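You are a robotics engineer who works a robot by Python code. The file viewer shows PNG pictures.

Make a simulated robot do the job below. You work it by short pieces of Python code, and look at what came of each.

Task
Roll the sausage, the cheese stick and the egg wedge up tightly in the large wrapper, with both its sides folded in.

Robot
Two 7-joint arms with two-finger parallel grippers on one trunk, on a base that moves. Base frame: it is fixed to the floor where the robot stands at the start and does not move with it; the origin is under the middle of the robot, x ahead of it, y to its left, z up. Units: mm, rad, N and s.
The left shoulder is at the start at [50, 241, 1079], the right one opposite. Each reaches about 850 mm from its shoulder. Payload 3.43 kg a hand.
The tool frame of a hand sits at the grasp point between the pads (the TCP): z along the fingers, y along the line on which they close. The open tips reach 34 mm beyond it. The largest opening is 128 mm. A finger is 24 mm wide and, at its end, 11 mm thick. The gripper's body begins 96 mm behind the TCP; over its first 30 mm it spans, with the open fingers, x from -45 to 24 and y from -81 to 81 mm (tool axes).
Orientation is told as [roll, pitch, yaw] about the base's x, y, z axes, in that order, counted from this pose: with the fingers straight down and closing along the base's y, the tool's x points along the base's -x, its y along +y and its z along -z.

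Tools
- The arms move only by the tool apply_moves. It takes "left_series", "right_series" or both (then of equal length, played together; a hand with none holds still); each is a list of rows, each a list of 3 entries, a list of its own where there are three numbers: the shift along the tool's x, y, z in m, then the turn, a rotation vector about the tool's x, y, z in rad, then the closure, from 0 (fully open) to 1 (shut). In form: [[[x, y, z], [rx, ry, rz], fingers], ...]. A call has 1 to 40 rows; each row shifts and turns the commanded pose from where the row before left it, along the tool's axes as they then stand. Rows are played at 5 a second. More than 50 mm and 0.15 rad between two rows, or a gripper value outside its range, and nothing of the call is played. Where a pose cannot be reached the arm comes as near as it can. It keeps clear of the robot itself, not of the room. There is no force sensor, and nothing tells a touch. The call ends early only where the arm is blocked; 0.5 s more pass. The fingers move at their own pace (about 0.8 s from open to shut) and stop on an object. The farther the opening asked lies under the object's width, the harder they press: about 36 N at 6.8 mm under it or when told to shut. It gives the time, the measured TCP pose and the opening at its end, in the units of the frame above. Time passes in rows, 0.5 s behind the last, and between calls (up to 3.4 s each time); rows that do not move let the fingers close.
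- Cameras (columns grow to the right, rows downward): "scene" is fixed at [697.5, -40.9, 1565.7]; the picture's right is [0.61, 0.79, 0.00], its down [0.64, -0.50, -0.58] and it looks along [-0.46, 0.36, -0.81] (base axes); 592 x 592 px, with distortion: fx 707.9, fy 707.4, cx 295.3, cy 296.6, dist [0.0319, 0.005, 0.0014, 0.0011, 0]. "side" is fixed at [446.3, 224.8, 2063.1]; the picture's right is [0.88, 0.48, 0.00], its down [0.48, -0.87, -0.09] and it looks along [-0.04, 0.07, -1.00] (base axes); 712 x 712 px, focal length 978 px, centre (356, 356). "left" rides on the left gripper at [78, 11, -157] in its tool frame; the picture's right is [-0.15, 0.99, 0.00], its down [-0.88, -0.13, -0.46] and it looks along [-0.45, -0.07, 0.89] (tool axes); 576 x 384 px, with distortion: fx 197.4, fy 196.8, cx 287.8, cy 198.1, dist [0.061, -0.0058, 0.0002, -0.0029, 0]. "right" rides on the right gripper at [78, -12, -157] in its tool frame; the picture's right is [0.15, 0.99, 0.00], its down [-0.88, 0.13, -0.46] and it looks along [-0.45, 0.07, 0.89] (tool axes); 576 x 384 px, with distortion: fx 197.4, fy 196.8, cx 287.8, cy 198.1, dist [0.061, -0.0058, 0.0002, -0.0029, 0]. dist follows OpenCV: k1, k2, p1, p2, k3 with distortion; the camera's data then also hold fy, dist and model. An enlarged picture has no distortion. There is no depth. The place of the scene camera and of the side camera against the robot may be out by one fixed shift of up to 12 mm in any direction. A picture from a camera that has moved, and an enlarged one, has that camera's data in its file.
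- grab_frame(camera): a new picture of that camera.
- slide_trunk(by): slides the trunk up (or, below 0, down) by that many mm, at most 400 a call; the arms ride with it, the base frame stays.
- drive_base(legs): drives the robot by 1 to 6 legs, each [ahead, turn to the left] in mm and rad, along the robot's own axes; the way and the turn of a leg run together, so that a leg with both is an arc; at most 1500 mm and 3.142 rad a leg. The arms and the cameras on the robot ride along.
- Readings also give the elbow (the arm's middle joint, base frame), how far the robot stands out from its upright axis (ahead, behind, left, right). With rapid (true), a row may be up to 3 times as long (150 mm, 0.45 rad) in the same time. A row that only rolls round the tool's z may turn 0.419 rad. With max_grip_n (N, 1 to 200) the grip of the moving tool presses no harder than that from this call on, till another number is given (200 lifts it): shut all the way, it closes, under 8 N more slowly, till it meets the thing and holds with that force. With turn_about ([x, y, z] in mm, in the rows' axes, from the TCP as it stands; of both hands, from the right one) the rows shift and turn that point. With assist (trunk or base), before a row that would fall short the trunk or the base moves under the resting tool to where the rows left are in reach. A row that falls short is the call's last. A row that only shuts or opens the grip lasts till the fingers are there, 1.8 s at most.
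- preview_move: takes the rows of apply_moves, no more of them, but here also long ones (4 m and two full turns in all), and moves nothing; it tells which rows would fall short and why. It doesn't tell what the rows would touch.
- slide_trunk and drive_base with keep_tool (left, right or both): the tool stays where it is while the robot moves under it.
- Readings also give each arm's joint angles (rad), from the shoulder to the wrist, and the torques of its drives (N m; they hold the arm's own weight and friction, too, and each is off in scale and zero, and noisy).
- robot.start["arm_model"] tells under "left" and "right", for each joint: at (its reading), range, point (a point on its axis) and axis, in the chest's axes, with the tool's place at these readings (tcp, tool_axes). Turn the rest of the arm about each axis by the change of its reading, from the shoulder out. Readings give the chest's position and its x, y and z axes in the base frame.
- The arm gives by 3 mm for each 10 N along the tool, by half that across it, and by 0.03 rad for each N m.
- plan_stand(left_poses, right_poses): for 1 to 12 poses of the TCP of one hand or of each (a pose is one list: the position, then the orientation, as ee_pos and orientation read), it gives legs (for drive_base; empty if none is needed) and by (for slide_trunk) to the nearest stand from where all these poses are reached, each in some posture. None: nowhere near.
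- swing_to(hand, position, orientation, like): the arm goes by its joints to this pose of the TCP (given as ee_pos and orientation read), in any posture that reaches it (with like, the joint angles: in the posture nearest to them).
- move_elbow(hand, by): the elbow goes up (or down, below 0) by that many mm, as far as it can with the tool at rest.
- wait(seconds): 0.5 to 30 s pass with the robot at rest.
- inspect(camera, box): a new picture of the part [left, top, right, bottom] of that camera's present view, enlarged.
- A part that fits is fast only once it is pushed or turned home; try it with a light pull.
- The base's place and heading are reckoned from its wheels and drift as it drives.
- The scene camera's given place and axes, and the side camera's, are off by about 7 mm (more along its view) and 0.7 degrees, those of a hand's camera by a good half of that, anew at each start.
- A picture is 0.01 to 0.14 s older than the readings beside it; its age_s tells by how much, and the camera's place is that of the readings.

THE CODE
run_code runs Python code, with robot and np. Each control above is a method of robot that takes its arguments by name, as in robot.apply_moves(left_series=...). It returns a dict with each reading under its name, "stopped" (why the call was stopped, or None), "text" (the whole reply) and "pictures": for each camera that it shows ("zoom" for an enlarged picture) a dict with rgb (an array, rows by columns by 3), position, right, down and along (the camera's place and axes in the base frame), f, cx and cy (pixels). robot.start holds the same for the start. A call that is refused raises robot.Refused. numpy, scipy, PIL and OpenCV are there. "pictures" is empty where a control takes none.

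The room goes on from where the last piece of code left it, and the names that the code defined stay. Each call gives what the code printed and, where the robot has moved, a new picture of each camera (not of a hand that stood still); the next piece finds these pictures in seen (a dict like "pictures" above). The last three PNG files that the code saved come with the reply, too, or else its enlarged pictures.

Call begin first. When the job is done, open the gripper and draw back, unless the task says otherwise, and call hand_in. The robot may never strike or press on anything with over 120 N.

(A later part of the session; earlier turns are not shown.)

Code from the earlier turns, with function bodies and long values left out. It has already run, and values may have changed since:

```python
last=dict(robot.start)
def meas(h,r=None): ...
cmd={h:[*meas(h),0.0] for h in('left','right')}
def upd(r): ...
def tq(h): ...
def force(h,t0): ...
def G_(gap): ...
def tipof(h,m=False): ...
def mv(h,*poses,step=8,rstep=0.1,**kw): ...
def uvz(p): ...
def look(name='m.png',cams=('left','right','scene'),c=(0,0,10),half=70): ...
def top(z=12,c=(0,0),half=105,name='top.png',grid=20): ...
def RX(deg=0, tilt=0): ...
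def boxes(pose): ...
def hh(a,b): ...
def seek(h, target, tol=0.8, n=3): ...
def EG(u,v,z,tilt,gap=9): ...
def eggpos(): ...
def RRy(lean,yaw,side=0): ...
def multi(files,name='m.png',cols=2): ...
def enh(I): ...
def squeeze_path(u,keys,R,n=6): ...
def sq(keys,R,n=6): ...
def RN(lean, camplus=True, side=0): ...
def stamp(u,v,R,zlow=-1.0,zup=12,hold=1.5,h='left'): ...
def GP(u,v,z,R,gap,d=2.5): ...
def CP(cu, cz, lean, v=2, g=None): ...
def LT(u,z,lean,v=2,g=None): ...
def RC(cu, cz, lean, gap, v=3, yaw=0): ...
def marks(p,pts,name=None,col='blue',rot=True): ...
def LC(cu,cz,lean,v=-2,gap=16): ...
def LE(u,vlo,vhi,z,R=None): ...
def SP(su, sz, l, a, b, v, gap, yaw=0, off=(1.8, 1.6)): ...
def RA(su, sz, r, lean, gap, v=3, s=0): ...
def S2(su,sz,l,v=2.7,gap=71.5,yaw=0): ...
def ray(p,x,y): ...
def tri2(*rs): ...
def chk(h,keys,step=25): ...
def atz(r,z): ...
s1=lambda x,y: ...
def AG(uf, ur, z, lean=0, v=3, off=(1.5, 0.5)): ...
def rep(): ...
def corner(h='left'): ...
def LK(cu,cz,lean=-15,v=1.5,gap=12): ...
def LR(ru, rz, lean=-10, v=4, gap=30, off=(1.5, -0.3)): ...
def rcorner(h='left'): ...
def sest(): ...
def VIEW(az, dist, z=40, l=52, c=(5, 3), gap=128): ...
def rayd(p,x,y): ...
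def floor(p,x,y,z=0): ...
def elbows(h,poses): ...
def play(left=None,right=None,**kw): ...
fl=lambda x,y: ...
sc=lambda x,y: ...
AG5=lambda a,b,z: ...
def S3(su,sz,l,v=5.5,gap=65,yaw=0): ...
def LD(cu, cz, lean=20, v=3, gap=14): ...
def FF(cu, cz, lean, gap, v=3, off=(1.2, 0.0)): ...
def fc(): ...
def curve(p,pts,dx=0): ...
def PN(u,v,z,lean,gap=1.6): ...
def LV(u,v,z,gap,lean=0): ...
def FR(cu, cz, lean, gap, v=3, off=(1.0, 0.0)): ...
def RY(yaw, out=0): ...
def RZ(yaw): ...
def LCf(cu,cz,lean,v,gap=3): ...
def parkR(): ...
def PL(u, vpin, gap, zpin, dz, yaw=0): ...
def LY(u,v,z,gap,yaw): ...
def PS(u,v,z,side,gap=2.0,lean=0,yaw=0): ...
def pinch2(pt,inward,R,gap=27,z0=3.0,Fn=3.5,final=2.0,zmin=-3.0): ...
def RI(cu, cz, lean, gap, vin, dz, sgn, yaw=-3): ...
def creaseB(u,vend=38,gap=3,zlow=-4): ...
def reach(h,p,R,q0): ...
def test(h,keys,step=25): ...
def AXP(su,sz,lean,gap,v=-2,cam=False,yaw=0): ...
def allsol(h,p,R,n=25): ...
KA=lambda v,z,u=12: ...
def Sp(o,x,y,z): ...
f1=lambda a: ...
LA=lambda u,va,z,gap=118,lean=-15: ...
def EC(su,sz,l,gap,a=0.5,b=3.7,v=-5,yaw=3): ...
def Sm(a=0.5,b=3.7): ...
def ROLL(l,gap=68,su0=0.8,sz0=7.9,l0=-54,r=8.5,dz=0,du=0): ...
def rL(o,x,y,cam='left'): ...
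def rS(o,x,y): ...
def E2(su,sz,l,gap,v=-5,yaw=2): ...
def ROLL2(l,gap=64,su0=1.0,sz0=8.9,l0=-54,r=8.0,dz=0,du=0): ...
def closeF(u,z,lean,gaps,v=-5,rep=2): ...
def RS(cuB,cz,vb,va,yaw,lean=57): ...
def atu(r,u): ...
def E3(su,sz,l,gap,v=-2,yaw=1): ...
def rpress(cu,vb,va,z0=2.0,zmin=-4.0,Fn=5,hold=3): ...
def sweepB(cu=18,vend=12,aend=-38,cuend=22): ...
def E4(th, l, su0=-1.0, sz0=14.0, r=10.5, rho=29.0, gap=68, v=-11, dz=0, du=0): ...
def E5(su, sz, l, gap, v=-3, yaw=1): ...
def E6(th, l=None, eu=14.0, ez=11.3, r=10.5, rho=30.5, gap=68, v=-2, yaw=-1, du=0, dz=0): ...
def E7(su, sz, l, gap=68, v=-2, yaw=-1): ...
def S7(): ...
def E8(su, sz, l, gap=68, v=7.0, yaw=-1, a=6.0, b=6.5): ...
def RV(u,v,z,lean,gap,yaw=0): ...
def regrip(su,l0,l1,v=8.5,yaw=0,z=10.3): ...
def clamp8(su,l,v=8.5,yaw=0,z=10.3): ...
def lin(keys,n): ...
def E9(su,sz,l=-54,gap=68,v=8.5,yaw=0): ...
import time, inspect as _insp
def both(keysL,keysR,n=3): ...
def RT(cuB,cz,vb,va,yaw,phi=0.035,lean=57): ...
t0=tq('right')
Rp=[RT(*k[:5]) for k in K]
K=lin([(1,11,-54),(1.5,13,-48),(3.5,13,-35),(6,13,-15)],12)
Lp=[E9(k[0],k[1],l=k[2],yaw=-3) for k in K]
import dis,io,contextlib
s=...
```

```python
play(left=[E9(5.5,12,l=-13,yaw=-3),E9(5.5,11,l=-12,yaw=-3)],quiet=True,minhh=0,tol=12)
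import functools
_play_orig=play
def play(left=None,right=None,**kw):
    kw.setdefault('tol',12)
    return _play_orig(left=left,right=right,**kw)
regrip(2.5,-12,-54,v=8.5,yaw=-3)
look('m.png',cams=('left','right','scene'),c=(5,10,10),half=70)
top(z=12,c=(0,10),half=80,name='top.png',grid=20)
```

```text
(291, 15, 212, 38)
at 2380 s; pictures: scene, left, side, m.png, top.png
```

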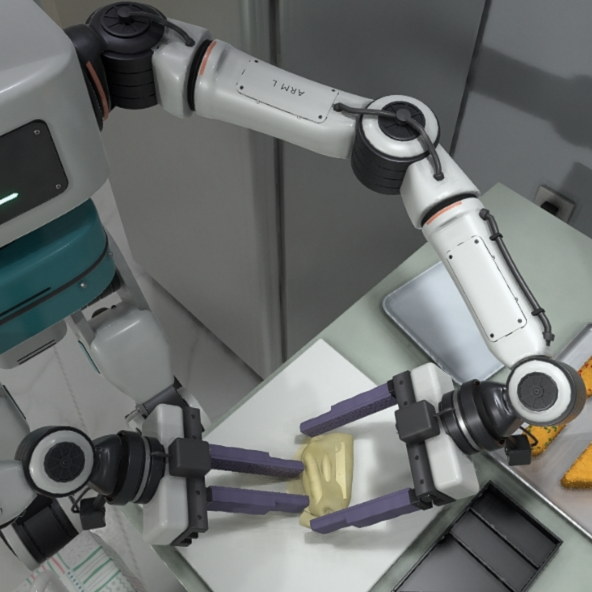

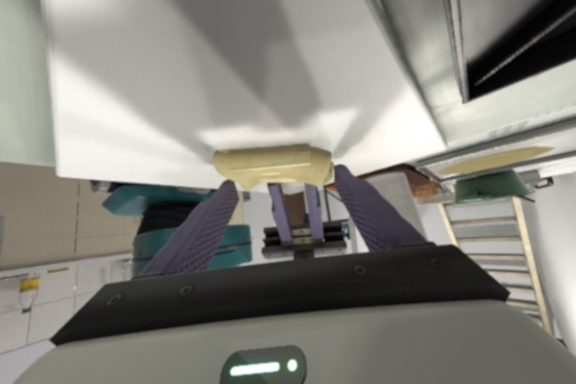

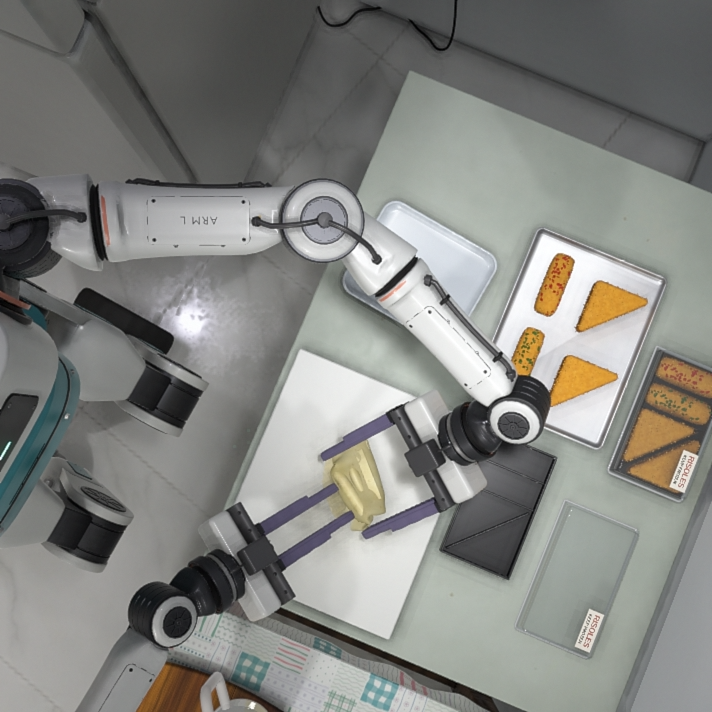

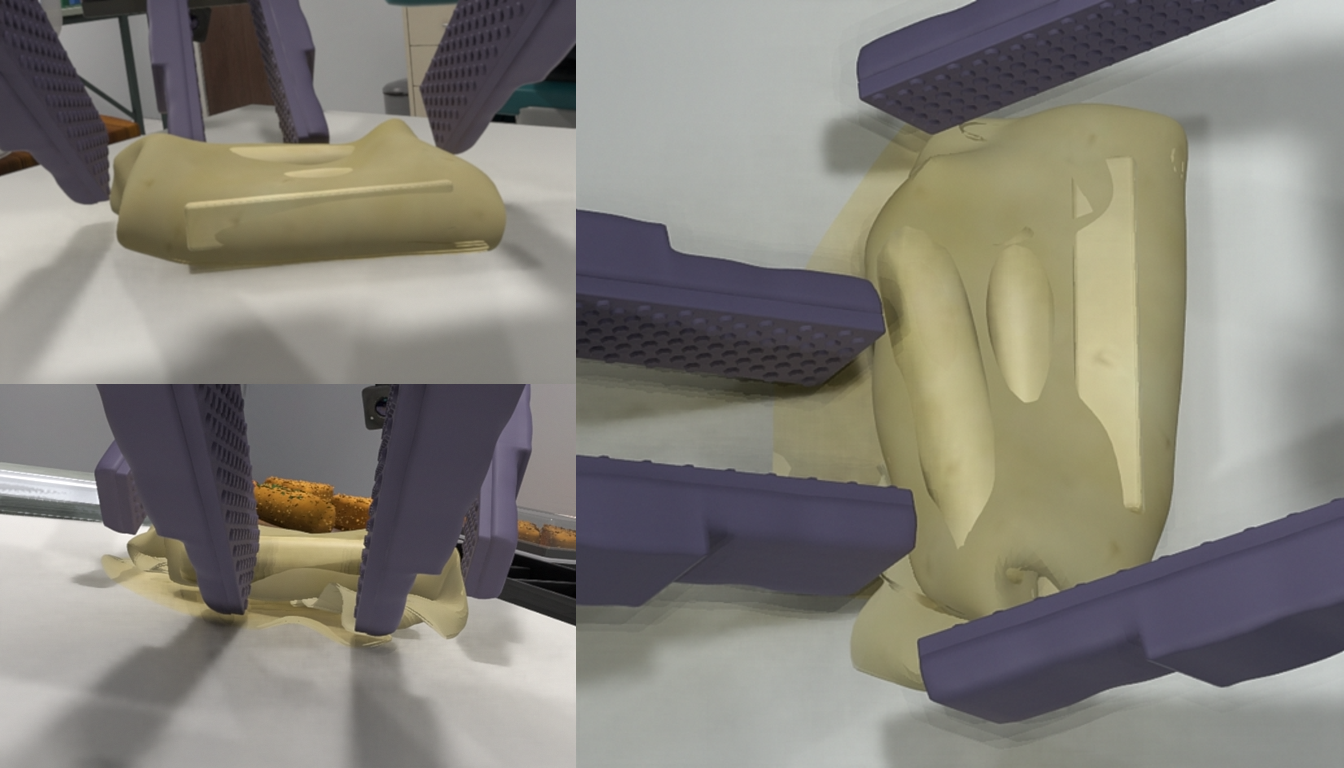

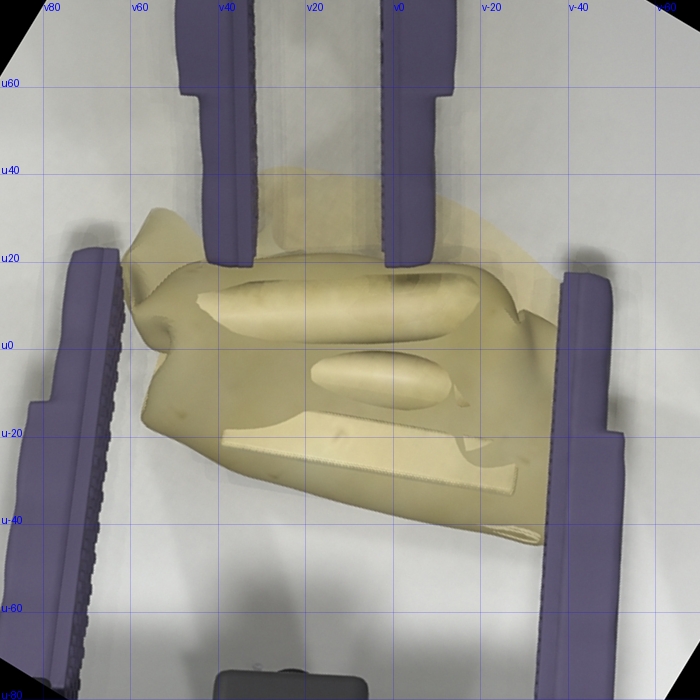

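```python
mv('left',E8(9,16,-54,98,9,0),step=2,quiet=True,max_grip_n=9)
print(hh(E8(9,10.3,-54,77,9,0),cmd['right']),hh(E8(9,10.3,-54,68,9,0),cmd['right']))
_play_orig2=play
def play(left=None,right=None,**kw):
    kw.setdefault('tol',12); kw.setdefault('minhh',0)
    return _play_orig(left=left,right=right,**kw)
clamp8(9,-54,v=9,yaw=0,z=10.0)
print(np.round(uvz(meas('left')[0])-uvz(cmd['left'][0]),1),last['left_finger_gap'])
look('m.png',cams=('left','right','scene'),c=(5,10,10),half=70)
top(z=12,c=(0,10),half=80,name='top.png',grid=20)
```

```text
6.265964232015428 1.7659642320154276
lean -53.5 S [ 8.7 10.9] v 11.8 gap 98.4 low corner [10.2  2.9]
lean -53.4 S [ 8.3 11.1] v 11.6 gap 75.5 low corner [9.9 3.1]
[0.1 2.5 2.3] 75.5
at 2391 s; pictures: scene, left, side, m.png, top.png
```

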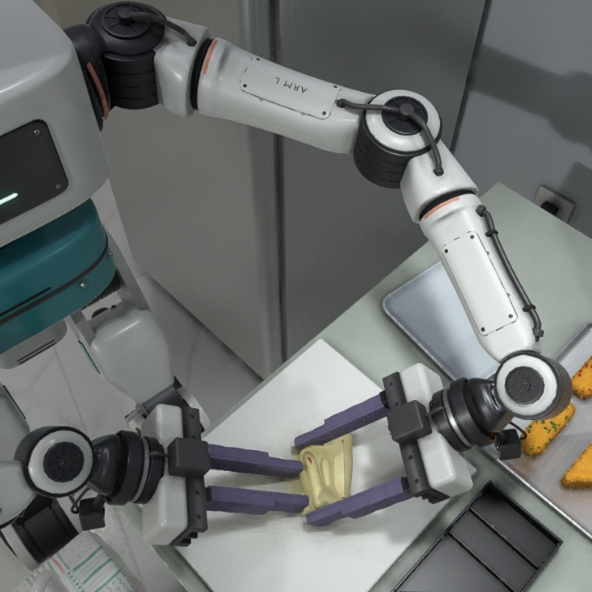

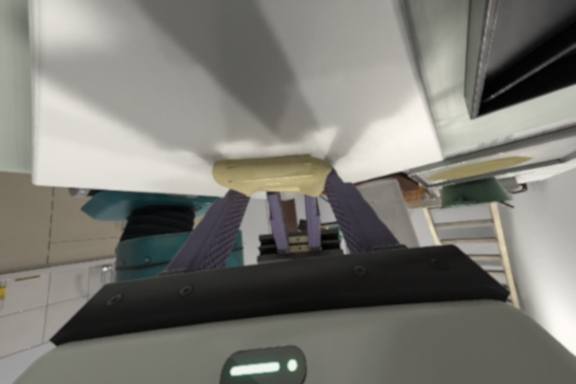

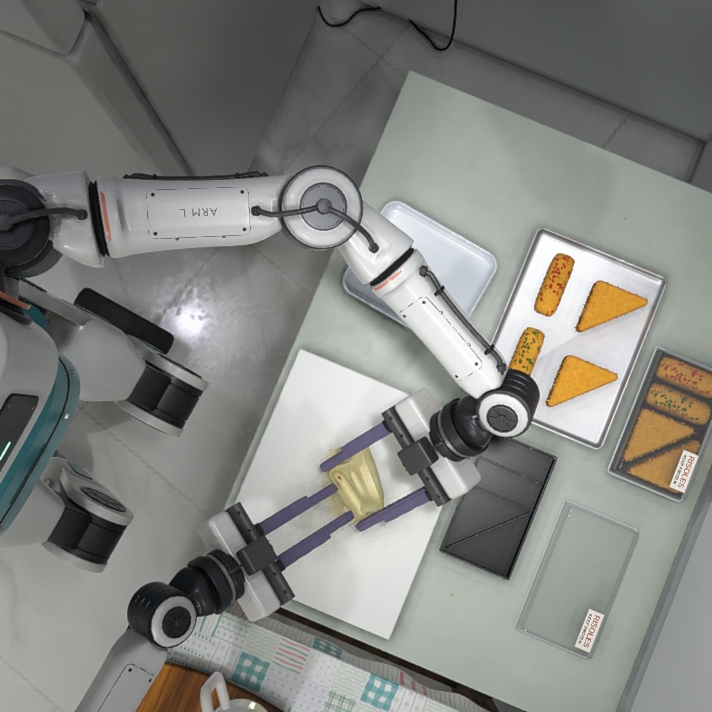

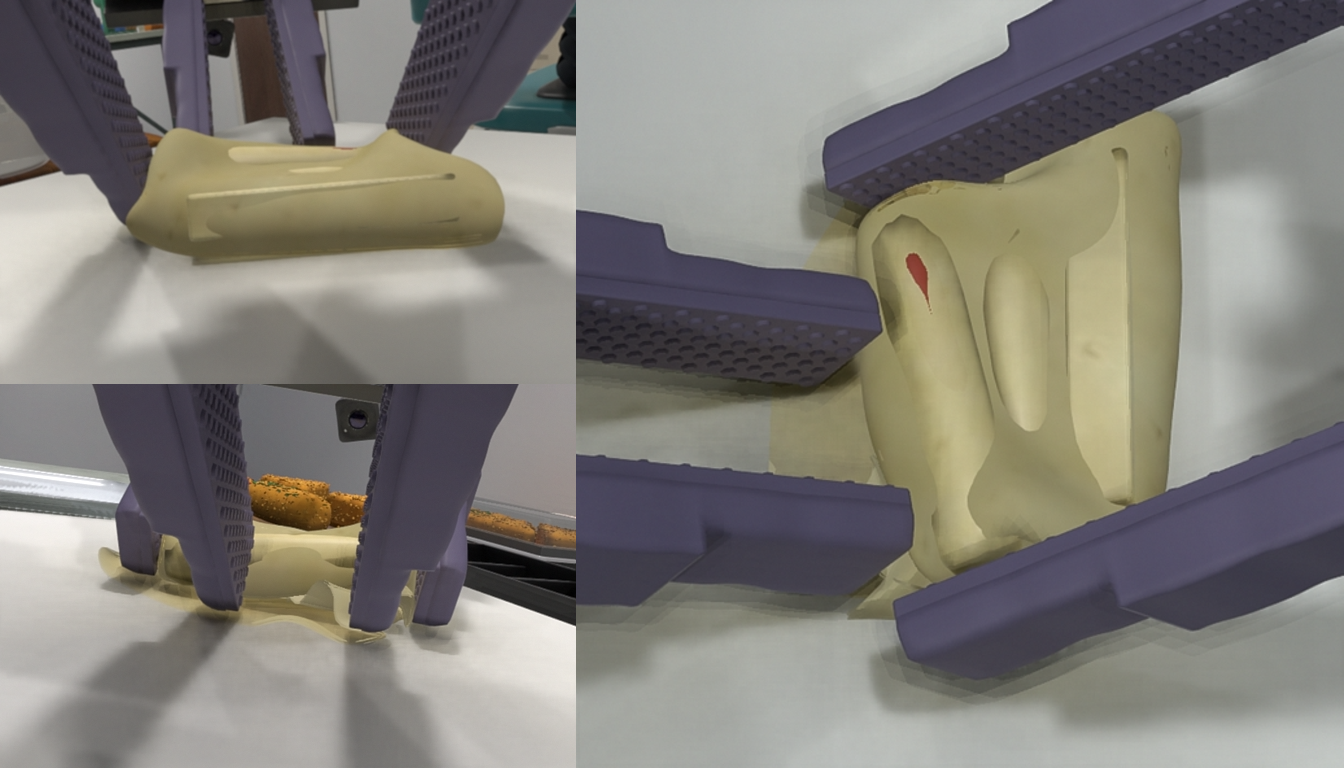

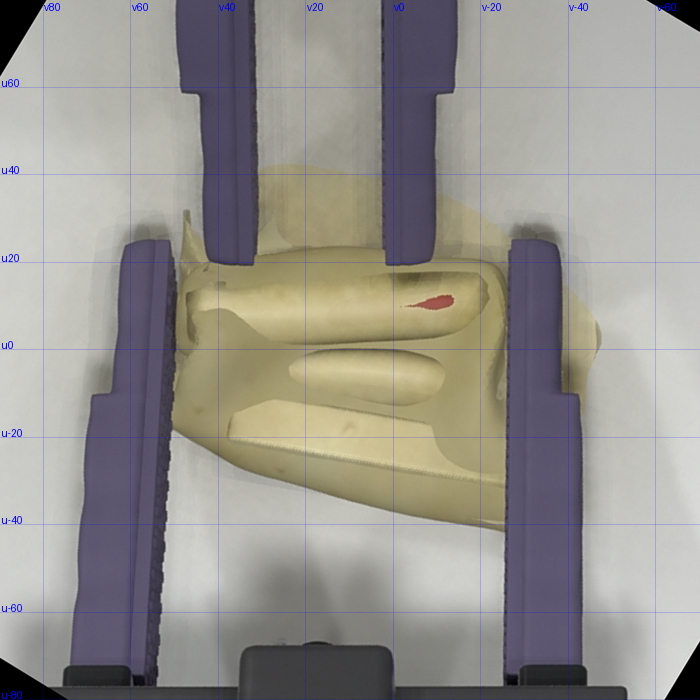

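```python
t0L=tq('left')
K=lin([(9,10,-54,0),(8.5,12,-53,-1),(6,12.5,-50,-7)],8)
Lp=[E8(k[0],k[1],k[2],68,9,k[3]) for k in K]
print(chk('left',[Lp[-1]],step=10)[1],[round(float(hh(E8(k[0],k[1],k[2],75.5,9,k[3]),cmd['right'])),1) for k in K])
play(left=Lp,quiet=True,minhh=-3)
upd(robot.wait(seconds=0.6))
print(np.round(uvz(meas('left')[0])-uvz(cmd['left'][0]),1),np.round(uvz(meas('right')[0])-uvz(cmd['right'][0]),1),np.round(force('right',t0),1),last['left_finger_gap'])
Sm(6,6.5)
look('m.png',cams=('left','right','scene'),c=(5,10,10),half=70)
top(z=12,c=(0,10),half=80,name='top.png',grid=20)
```

```text
(386, 0, 244, 36) [5.5, 5.4, 5.4, 5.3, 5.0, 4.6, 4.3, 3.7]
[-0.   2.3  1.4] [-2.1  0.3  6.6] [ 1.4  0.4 -9.8] 75.6
lean -48.6 S [ 5.3 12.9] v 10.5 gap 75.6 low corner [6.1 4.8]
at 2394 s; pictures: scene, left, side, m.png, top.png
```

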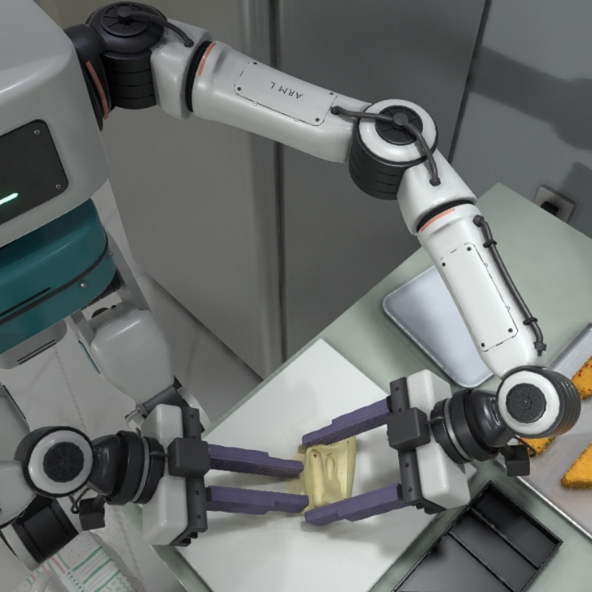

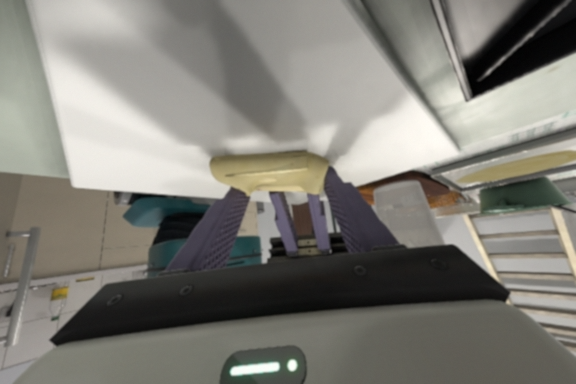

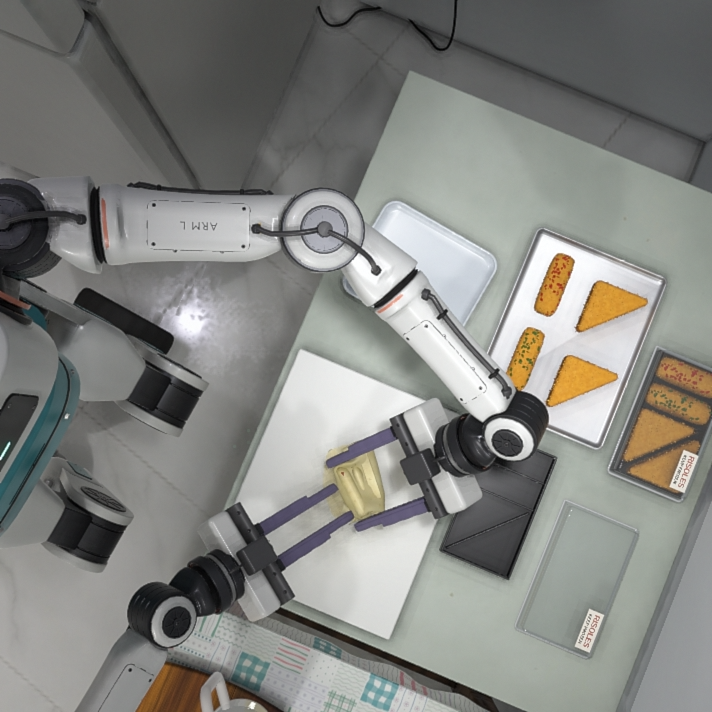

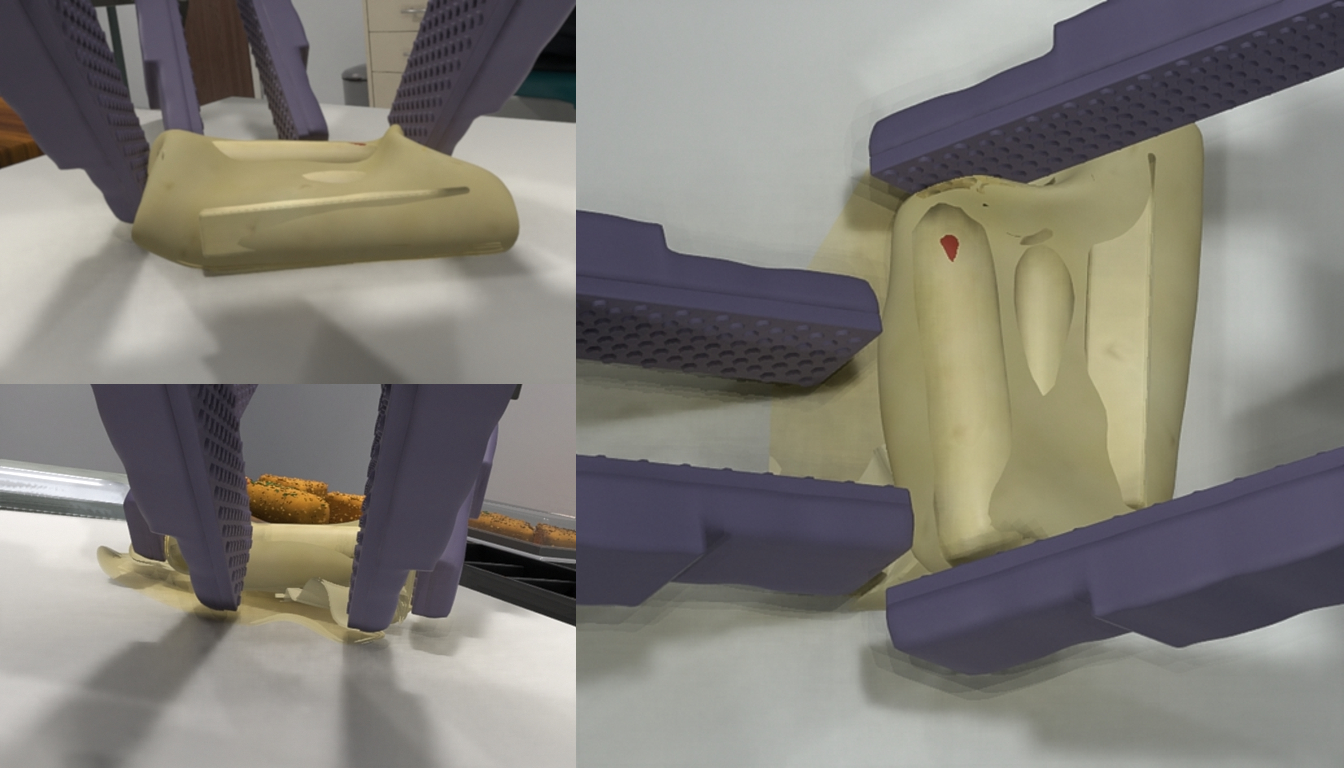

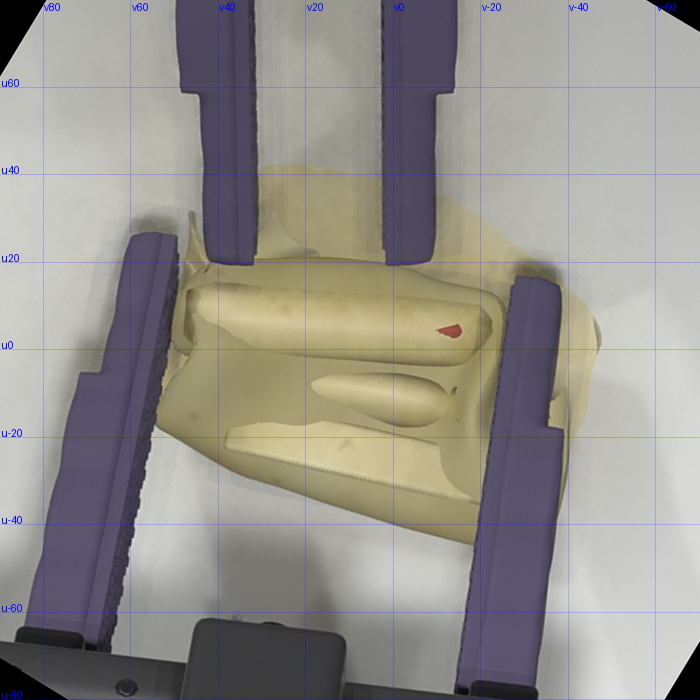

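```python
K=lin([(6,12.5,-50,-7),(6,12.5,-15,-7)],10)
Lp=[E8(k[0],k[1],k[2],68,9,k[3]) for k in K]
print(chk('left',[Lp[-1]],step=10)[1],[round(float(hh(E8(k[0],k[1],k[2],75.5,9,k[3]),cmd['right'])),1) for k in K])
if min(hh(E8(k[0],k[1],k[2],75.5,9,k[3]),cmd['right']) for k in K)>2:
    play(left=Lp,quiet=True,minhh=-3)
    upd(robot.wait(seconds=0.6))
    print(np.round(uvz(meas('left')[0])-uvz(cmd['left'][0]),1),np.round(uvz(meas('right')[0])-uvz(cmd['right'][0]),1),np.round(force('right',t0),1),last['left_finger_gap'])
    Sm(6,6.5)
    look('m.png',cams=('left','right','scene'),c=(0,10,10),half=70)
```

```text
(278, 0, 204, 61) [3.3, 3.2, 3.1, 3.0, 2.9, 2.8, 2.7, 2.7, 2.6, 2.6]
[-1.4  3.2  3. ] [-1.9  0.4  6.6] [ 1.7  0.5 -9.2] 75.6
lean -14.3 S [ 3.8 14.5] v 11.3 gap 75.6 low corner [-0.   7.3]
at 2397 s; pictures: scene, left, side, m.png
```

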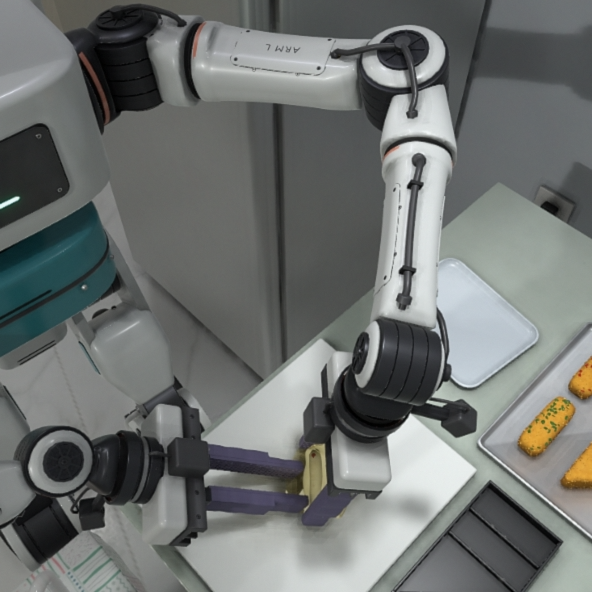

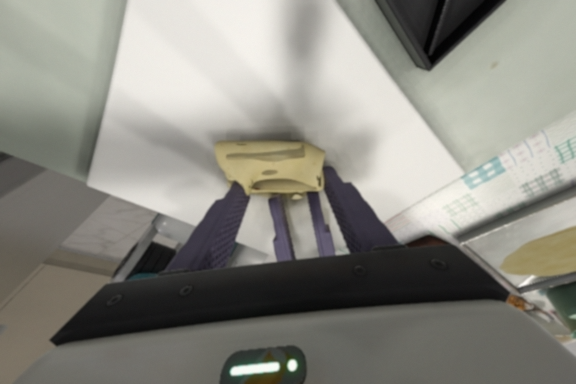

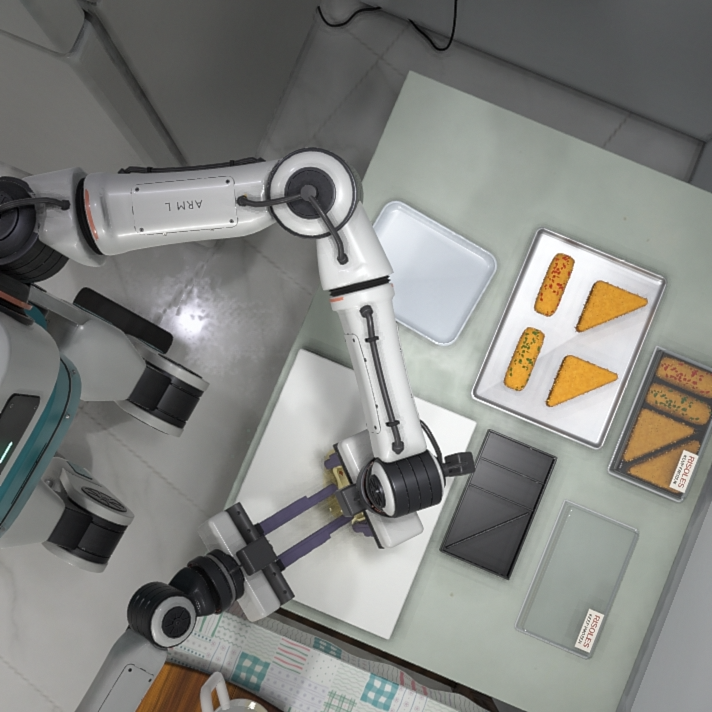

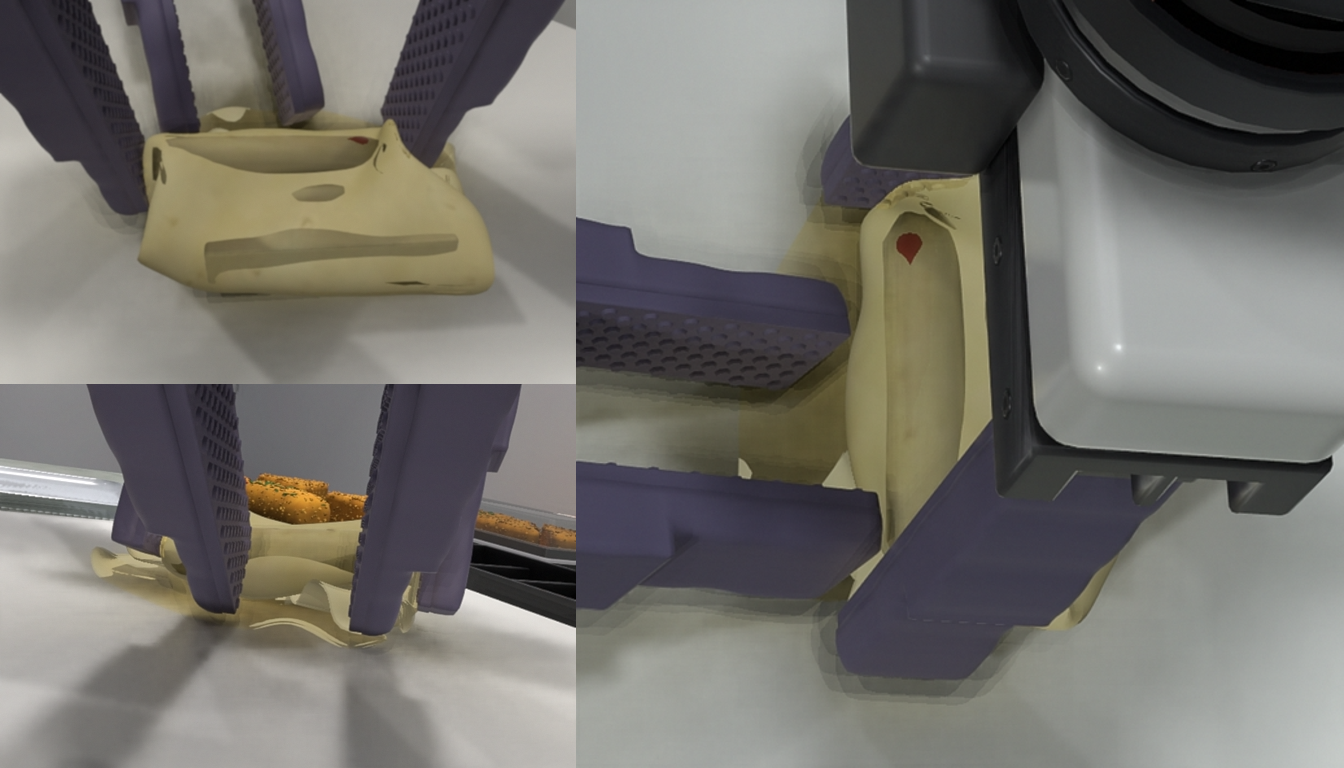

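```python
o=look('m.png',cams=('left','right','scene'),c=(0,10,10),half=70)
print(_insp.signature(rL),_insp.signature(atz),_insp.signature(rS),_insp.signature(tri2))
for (x,y,z) in ((140,260,7),(205,288,6),(330,293,6),(440,293,6),(488,290,6),(207,253,14),(330,243,14),(457,244,14),(320,192,18),(300,168,20)):
    print((x,y),np.round(atz(rL(o,x,y,'left'),z),1))
```

```text
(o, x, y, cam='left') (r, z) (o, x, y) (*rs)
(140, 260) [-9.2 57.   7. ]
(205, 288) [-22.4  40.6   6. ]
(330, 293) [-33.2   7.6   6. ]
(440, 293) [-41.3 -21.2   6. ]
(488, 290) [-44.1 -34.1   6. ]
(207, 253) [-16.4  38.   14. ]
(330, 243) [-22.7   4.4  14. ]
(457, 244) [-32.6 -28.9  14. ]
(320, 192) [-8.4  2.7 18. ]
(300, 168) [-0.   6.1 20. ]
at 2397 s; pictures: m.png
```

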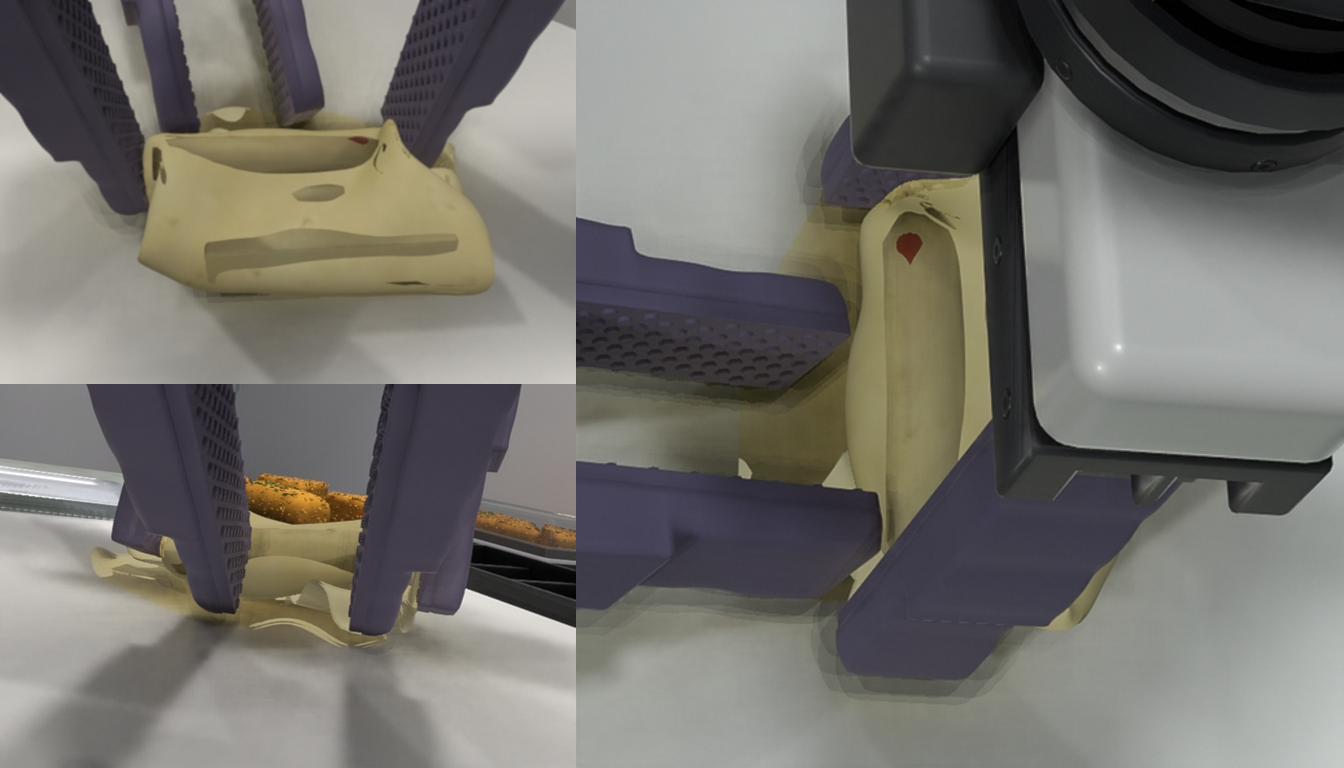

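```python
K=lin([(33.5,-4.5,31,3,0.5,0.035),(33.5,5,31,3,0.5,0.03)],3)+lin([(33.5,5,31,3,0.5,0.03),(31,6,8,-10,-3,0.02),(26,4,8,-10,-6,0.02)],8)
Rp=[RT(*k) for k in K]
Lreal=[cmd['left'][0],cmd['left'][1],G_(75.5)]
print([round(float(hh(Lreal,p)),1) for p in Rp], chk('right',[Rp[-1],RT(36,-4,8,-10,2,0.02)],step=10)[1])
if min(hh(Lreal,p) for p in Rp)>2:
    play(right=Rp,quiet=True,minhh=-3)
    upd(robot.wait(seconds=0.6)); t0=tq('right')
    o=look('m.png',cams=('left','right','scene'),c=(10,5,10),half=70)
    print(np.round(uvz(meas('right')[0])-uvz(cmd['right'][0]),1))
```

```text
[2.5, 2.4, 2.3, 8.0, 12.9, 12.4, 9.2, 9.1, 9.0, 8.9, 8.4] (29, 5, 33, 13)
[-2.5  1.   3.4]
at 2400 s; pictures: scene, right, side, m.png
```

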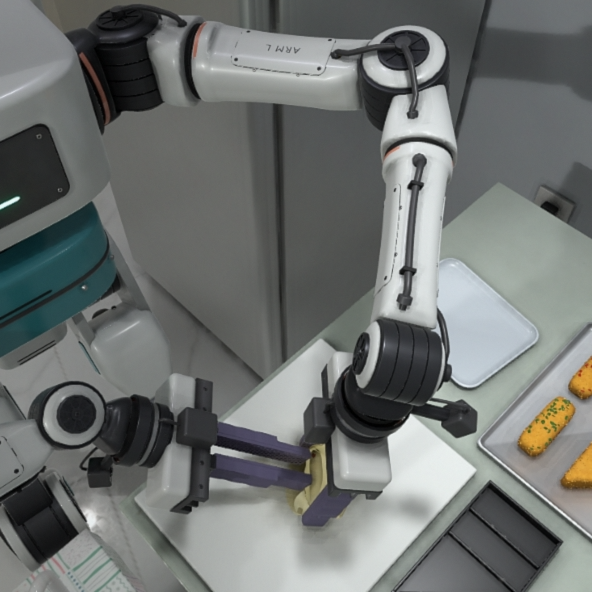

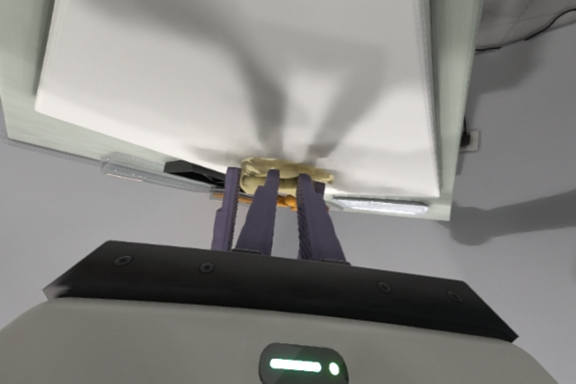

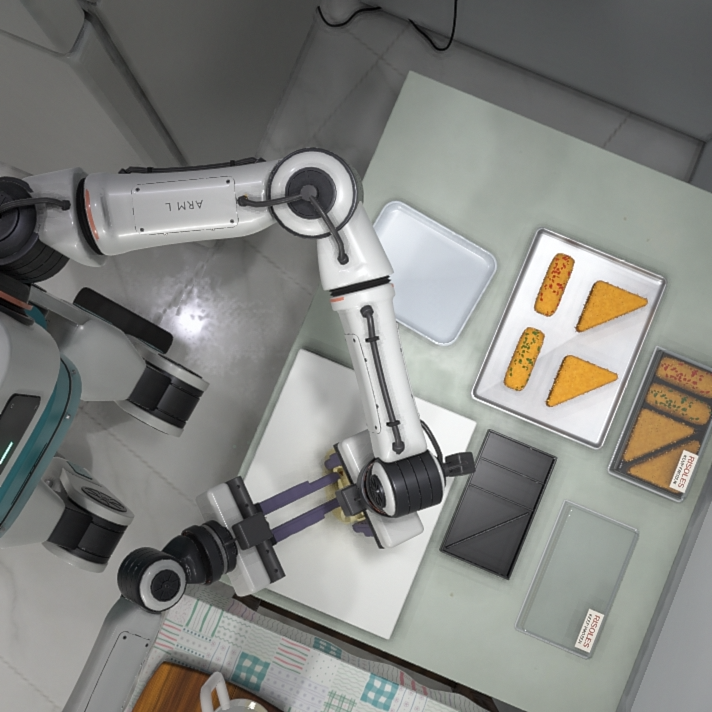

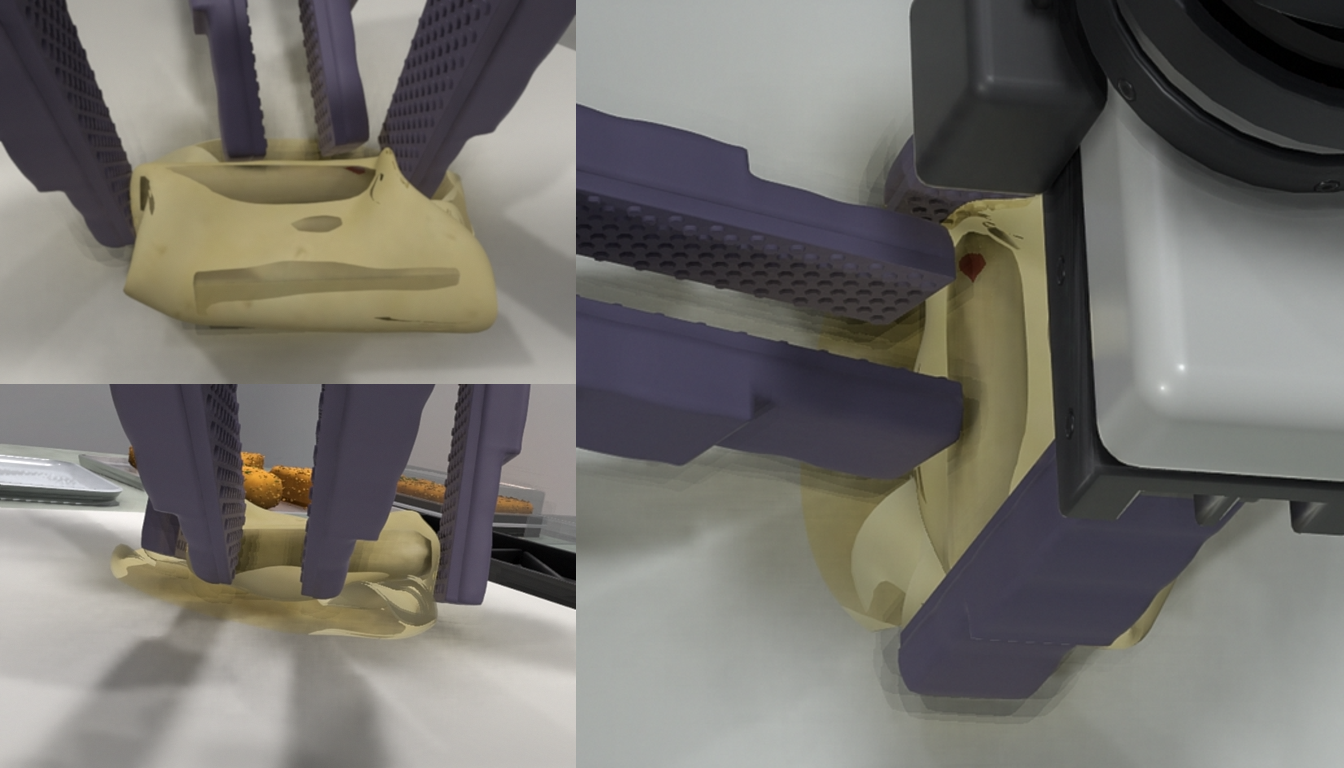

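```python
K=lin([(26,4,8,-10,-6,0.02),(26,-4,8,-10,-6,0.02)],4)+[(26,-4,8,-10,-6,0.02)]*2+lin([(26,-4,8,-10,-6,0.02),(32,-4,8,-10,-2,0.02)],6)
play(right=[RT(*k) for k in K],quiet=True,minhh=-3)
upd(robot.wait(seconds=0.6))
print(np.round(uvz(meas('left')[0])-uvz(cmd['left'][0]),1),np.round(uvz(meas('right')[0])-uvz(cmd['right'][0]),1),np.round(force('right',t0),1),last['left_finger_gap'])
o=look('m.png',cams=('left','right','scene'),c=(0,10,10),half=70)
```

```text
[-0.   3.4  2.9] [-3.5  0.3  7.1] [-1.1 -2.4 -3.5] 74.4
at 2403 s; pictures: scene, right, side, m.png
```

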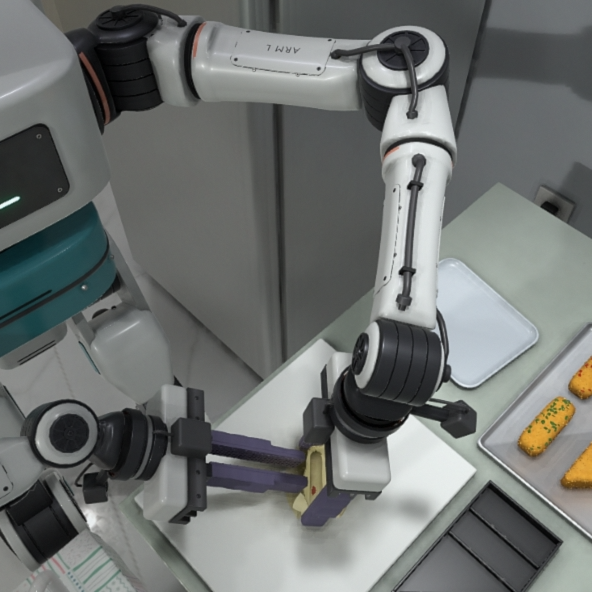

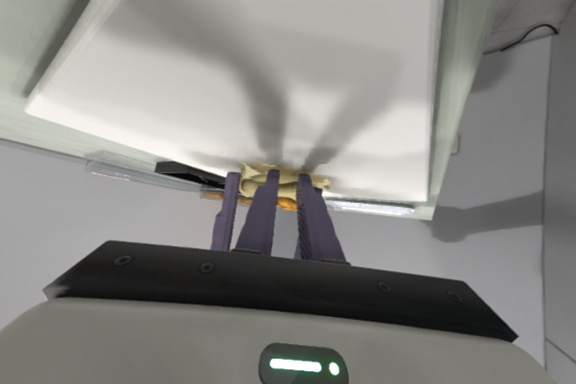

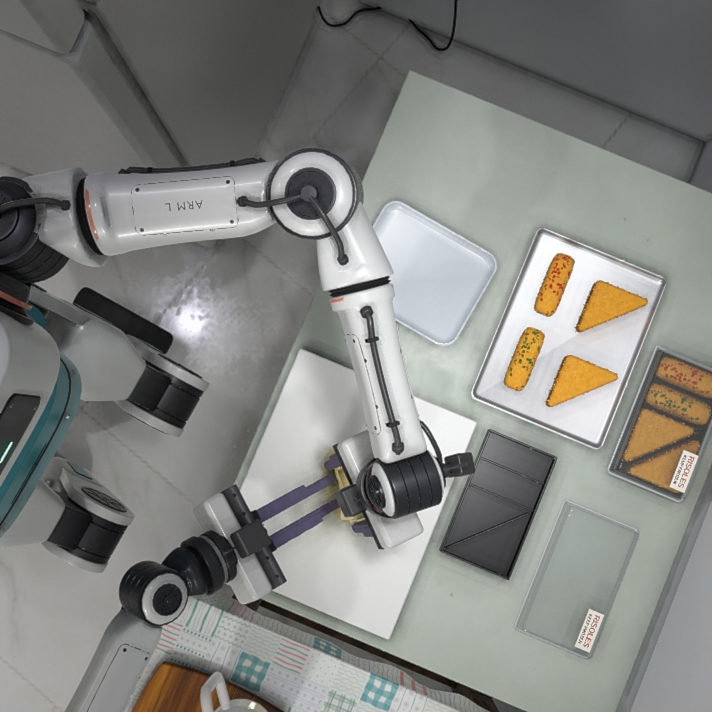

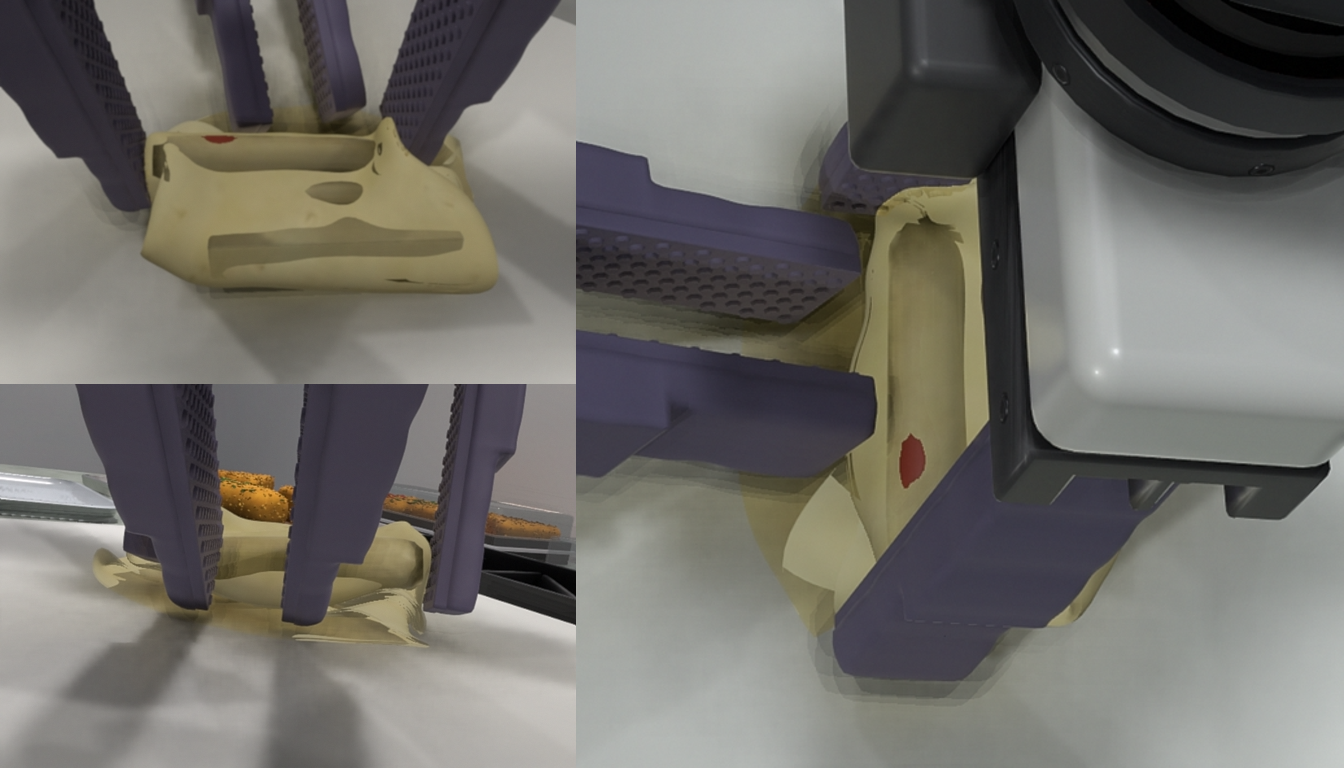

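```python
K=lin([(32,-4,8,-10,-2,0.02),(37,-4.5,8,-10,1,0.02)],6)
print(chk('right',[RT(*K[-1])],step=10)[1])
play(right=[RT(*k) for k in K],quiet=True,minhh=-3)
upd(robot.wait(seconds=0.6))
print(np.round(uvz(meas('left')[0])-uvz(cmd['left'][0]),1),np.round(uvz(meas('right')[0])-uvz(cmd['right'][0]),1),np.round(force('right',t0),1),last['left_finger_gap'])
o=look('m.png',cams=('left','right','scene'),c=(0,10,10),half=70)
Sm(6,6.5)
```

```text
(32, 7, 37, 12)
[-0.   3.4  2.9] [-3.7  0.9  7.5] [-1.  -2.4 -3.2] 74.4
lean -14.4 S [ 5.2 14.4] v 11.6 gap 74.4 low corner [1.4 7.2]
at 2405 s; pictures: scene, right, side, m.png
```

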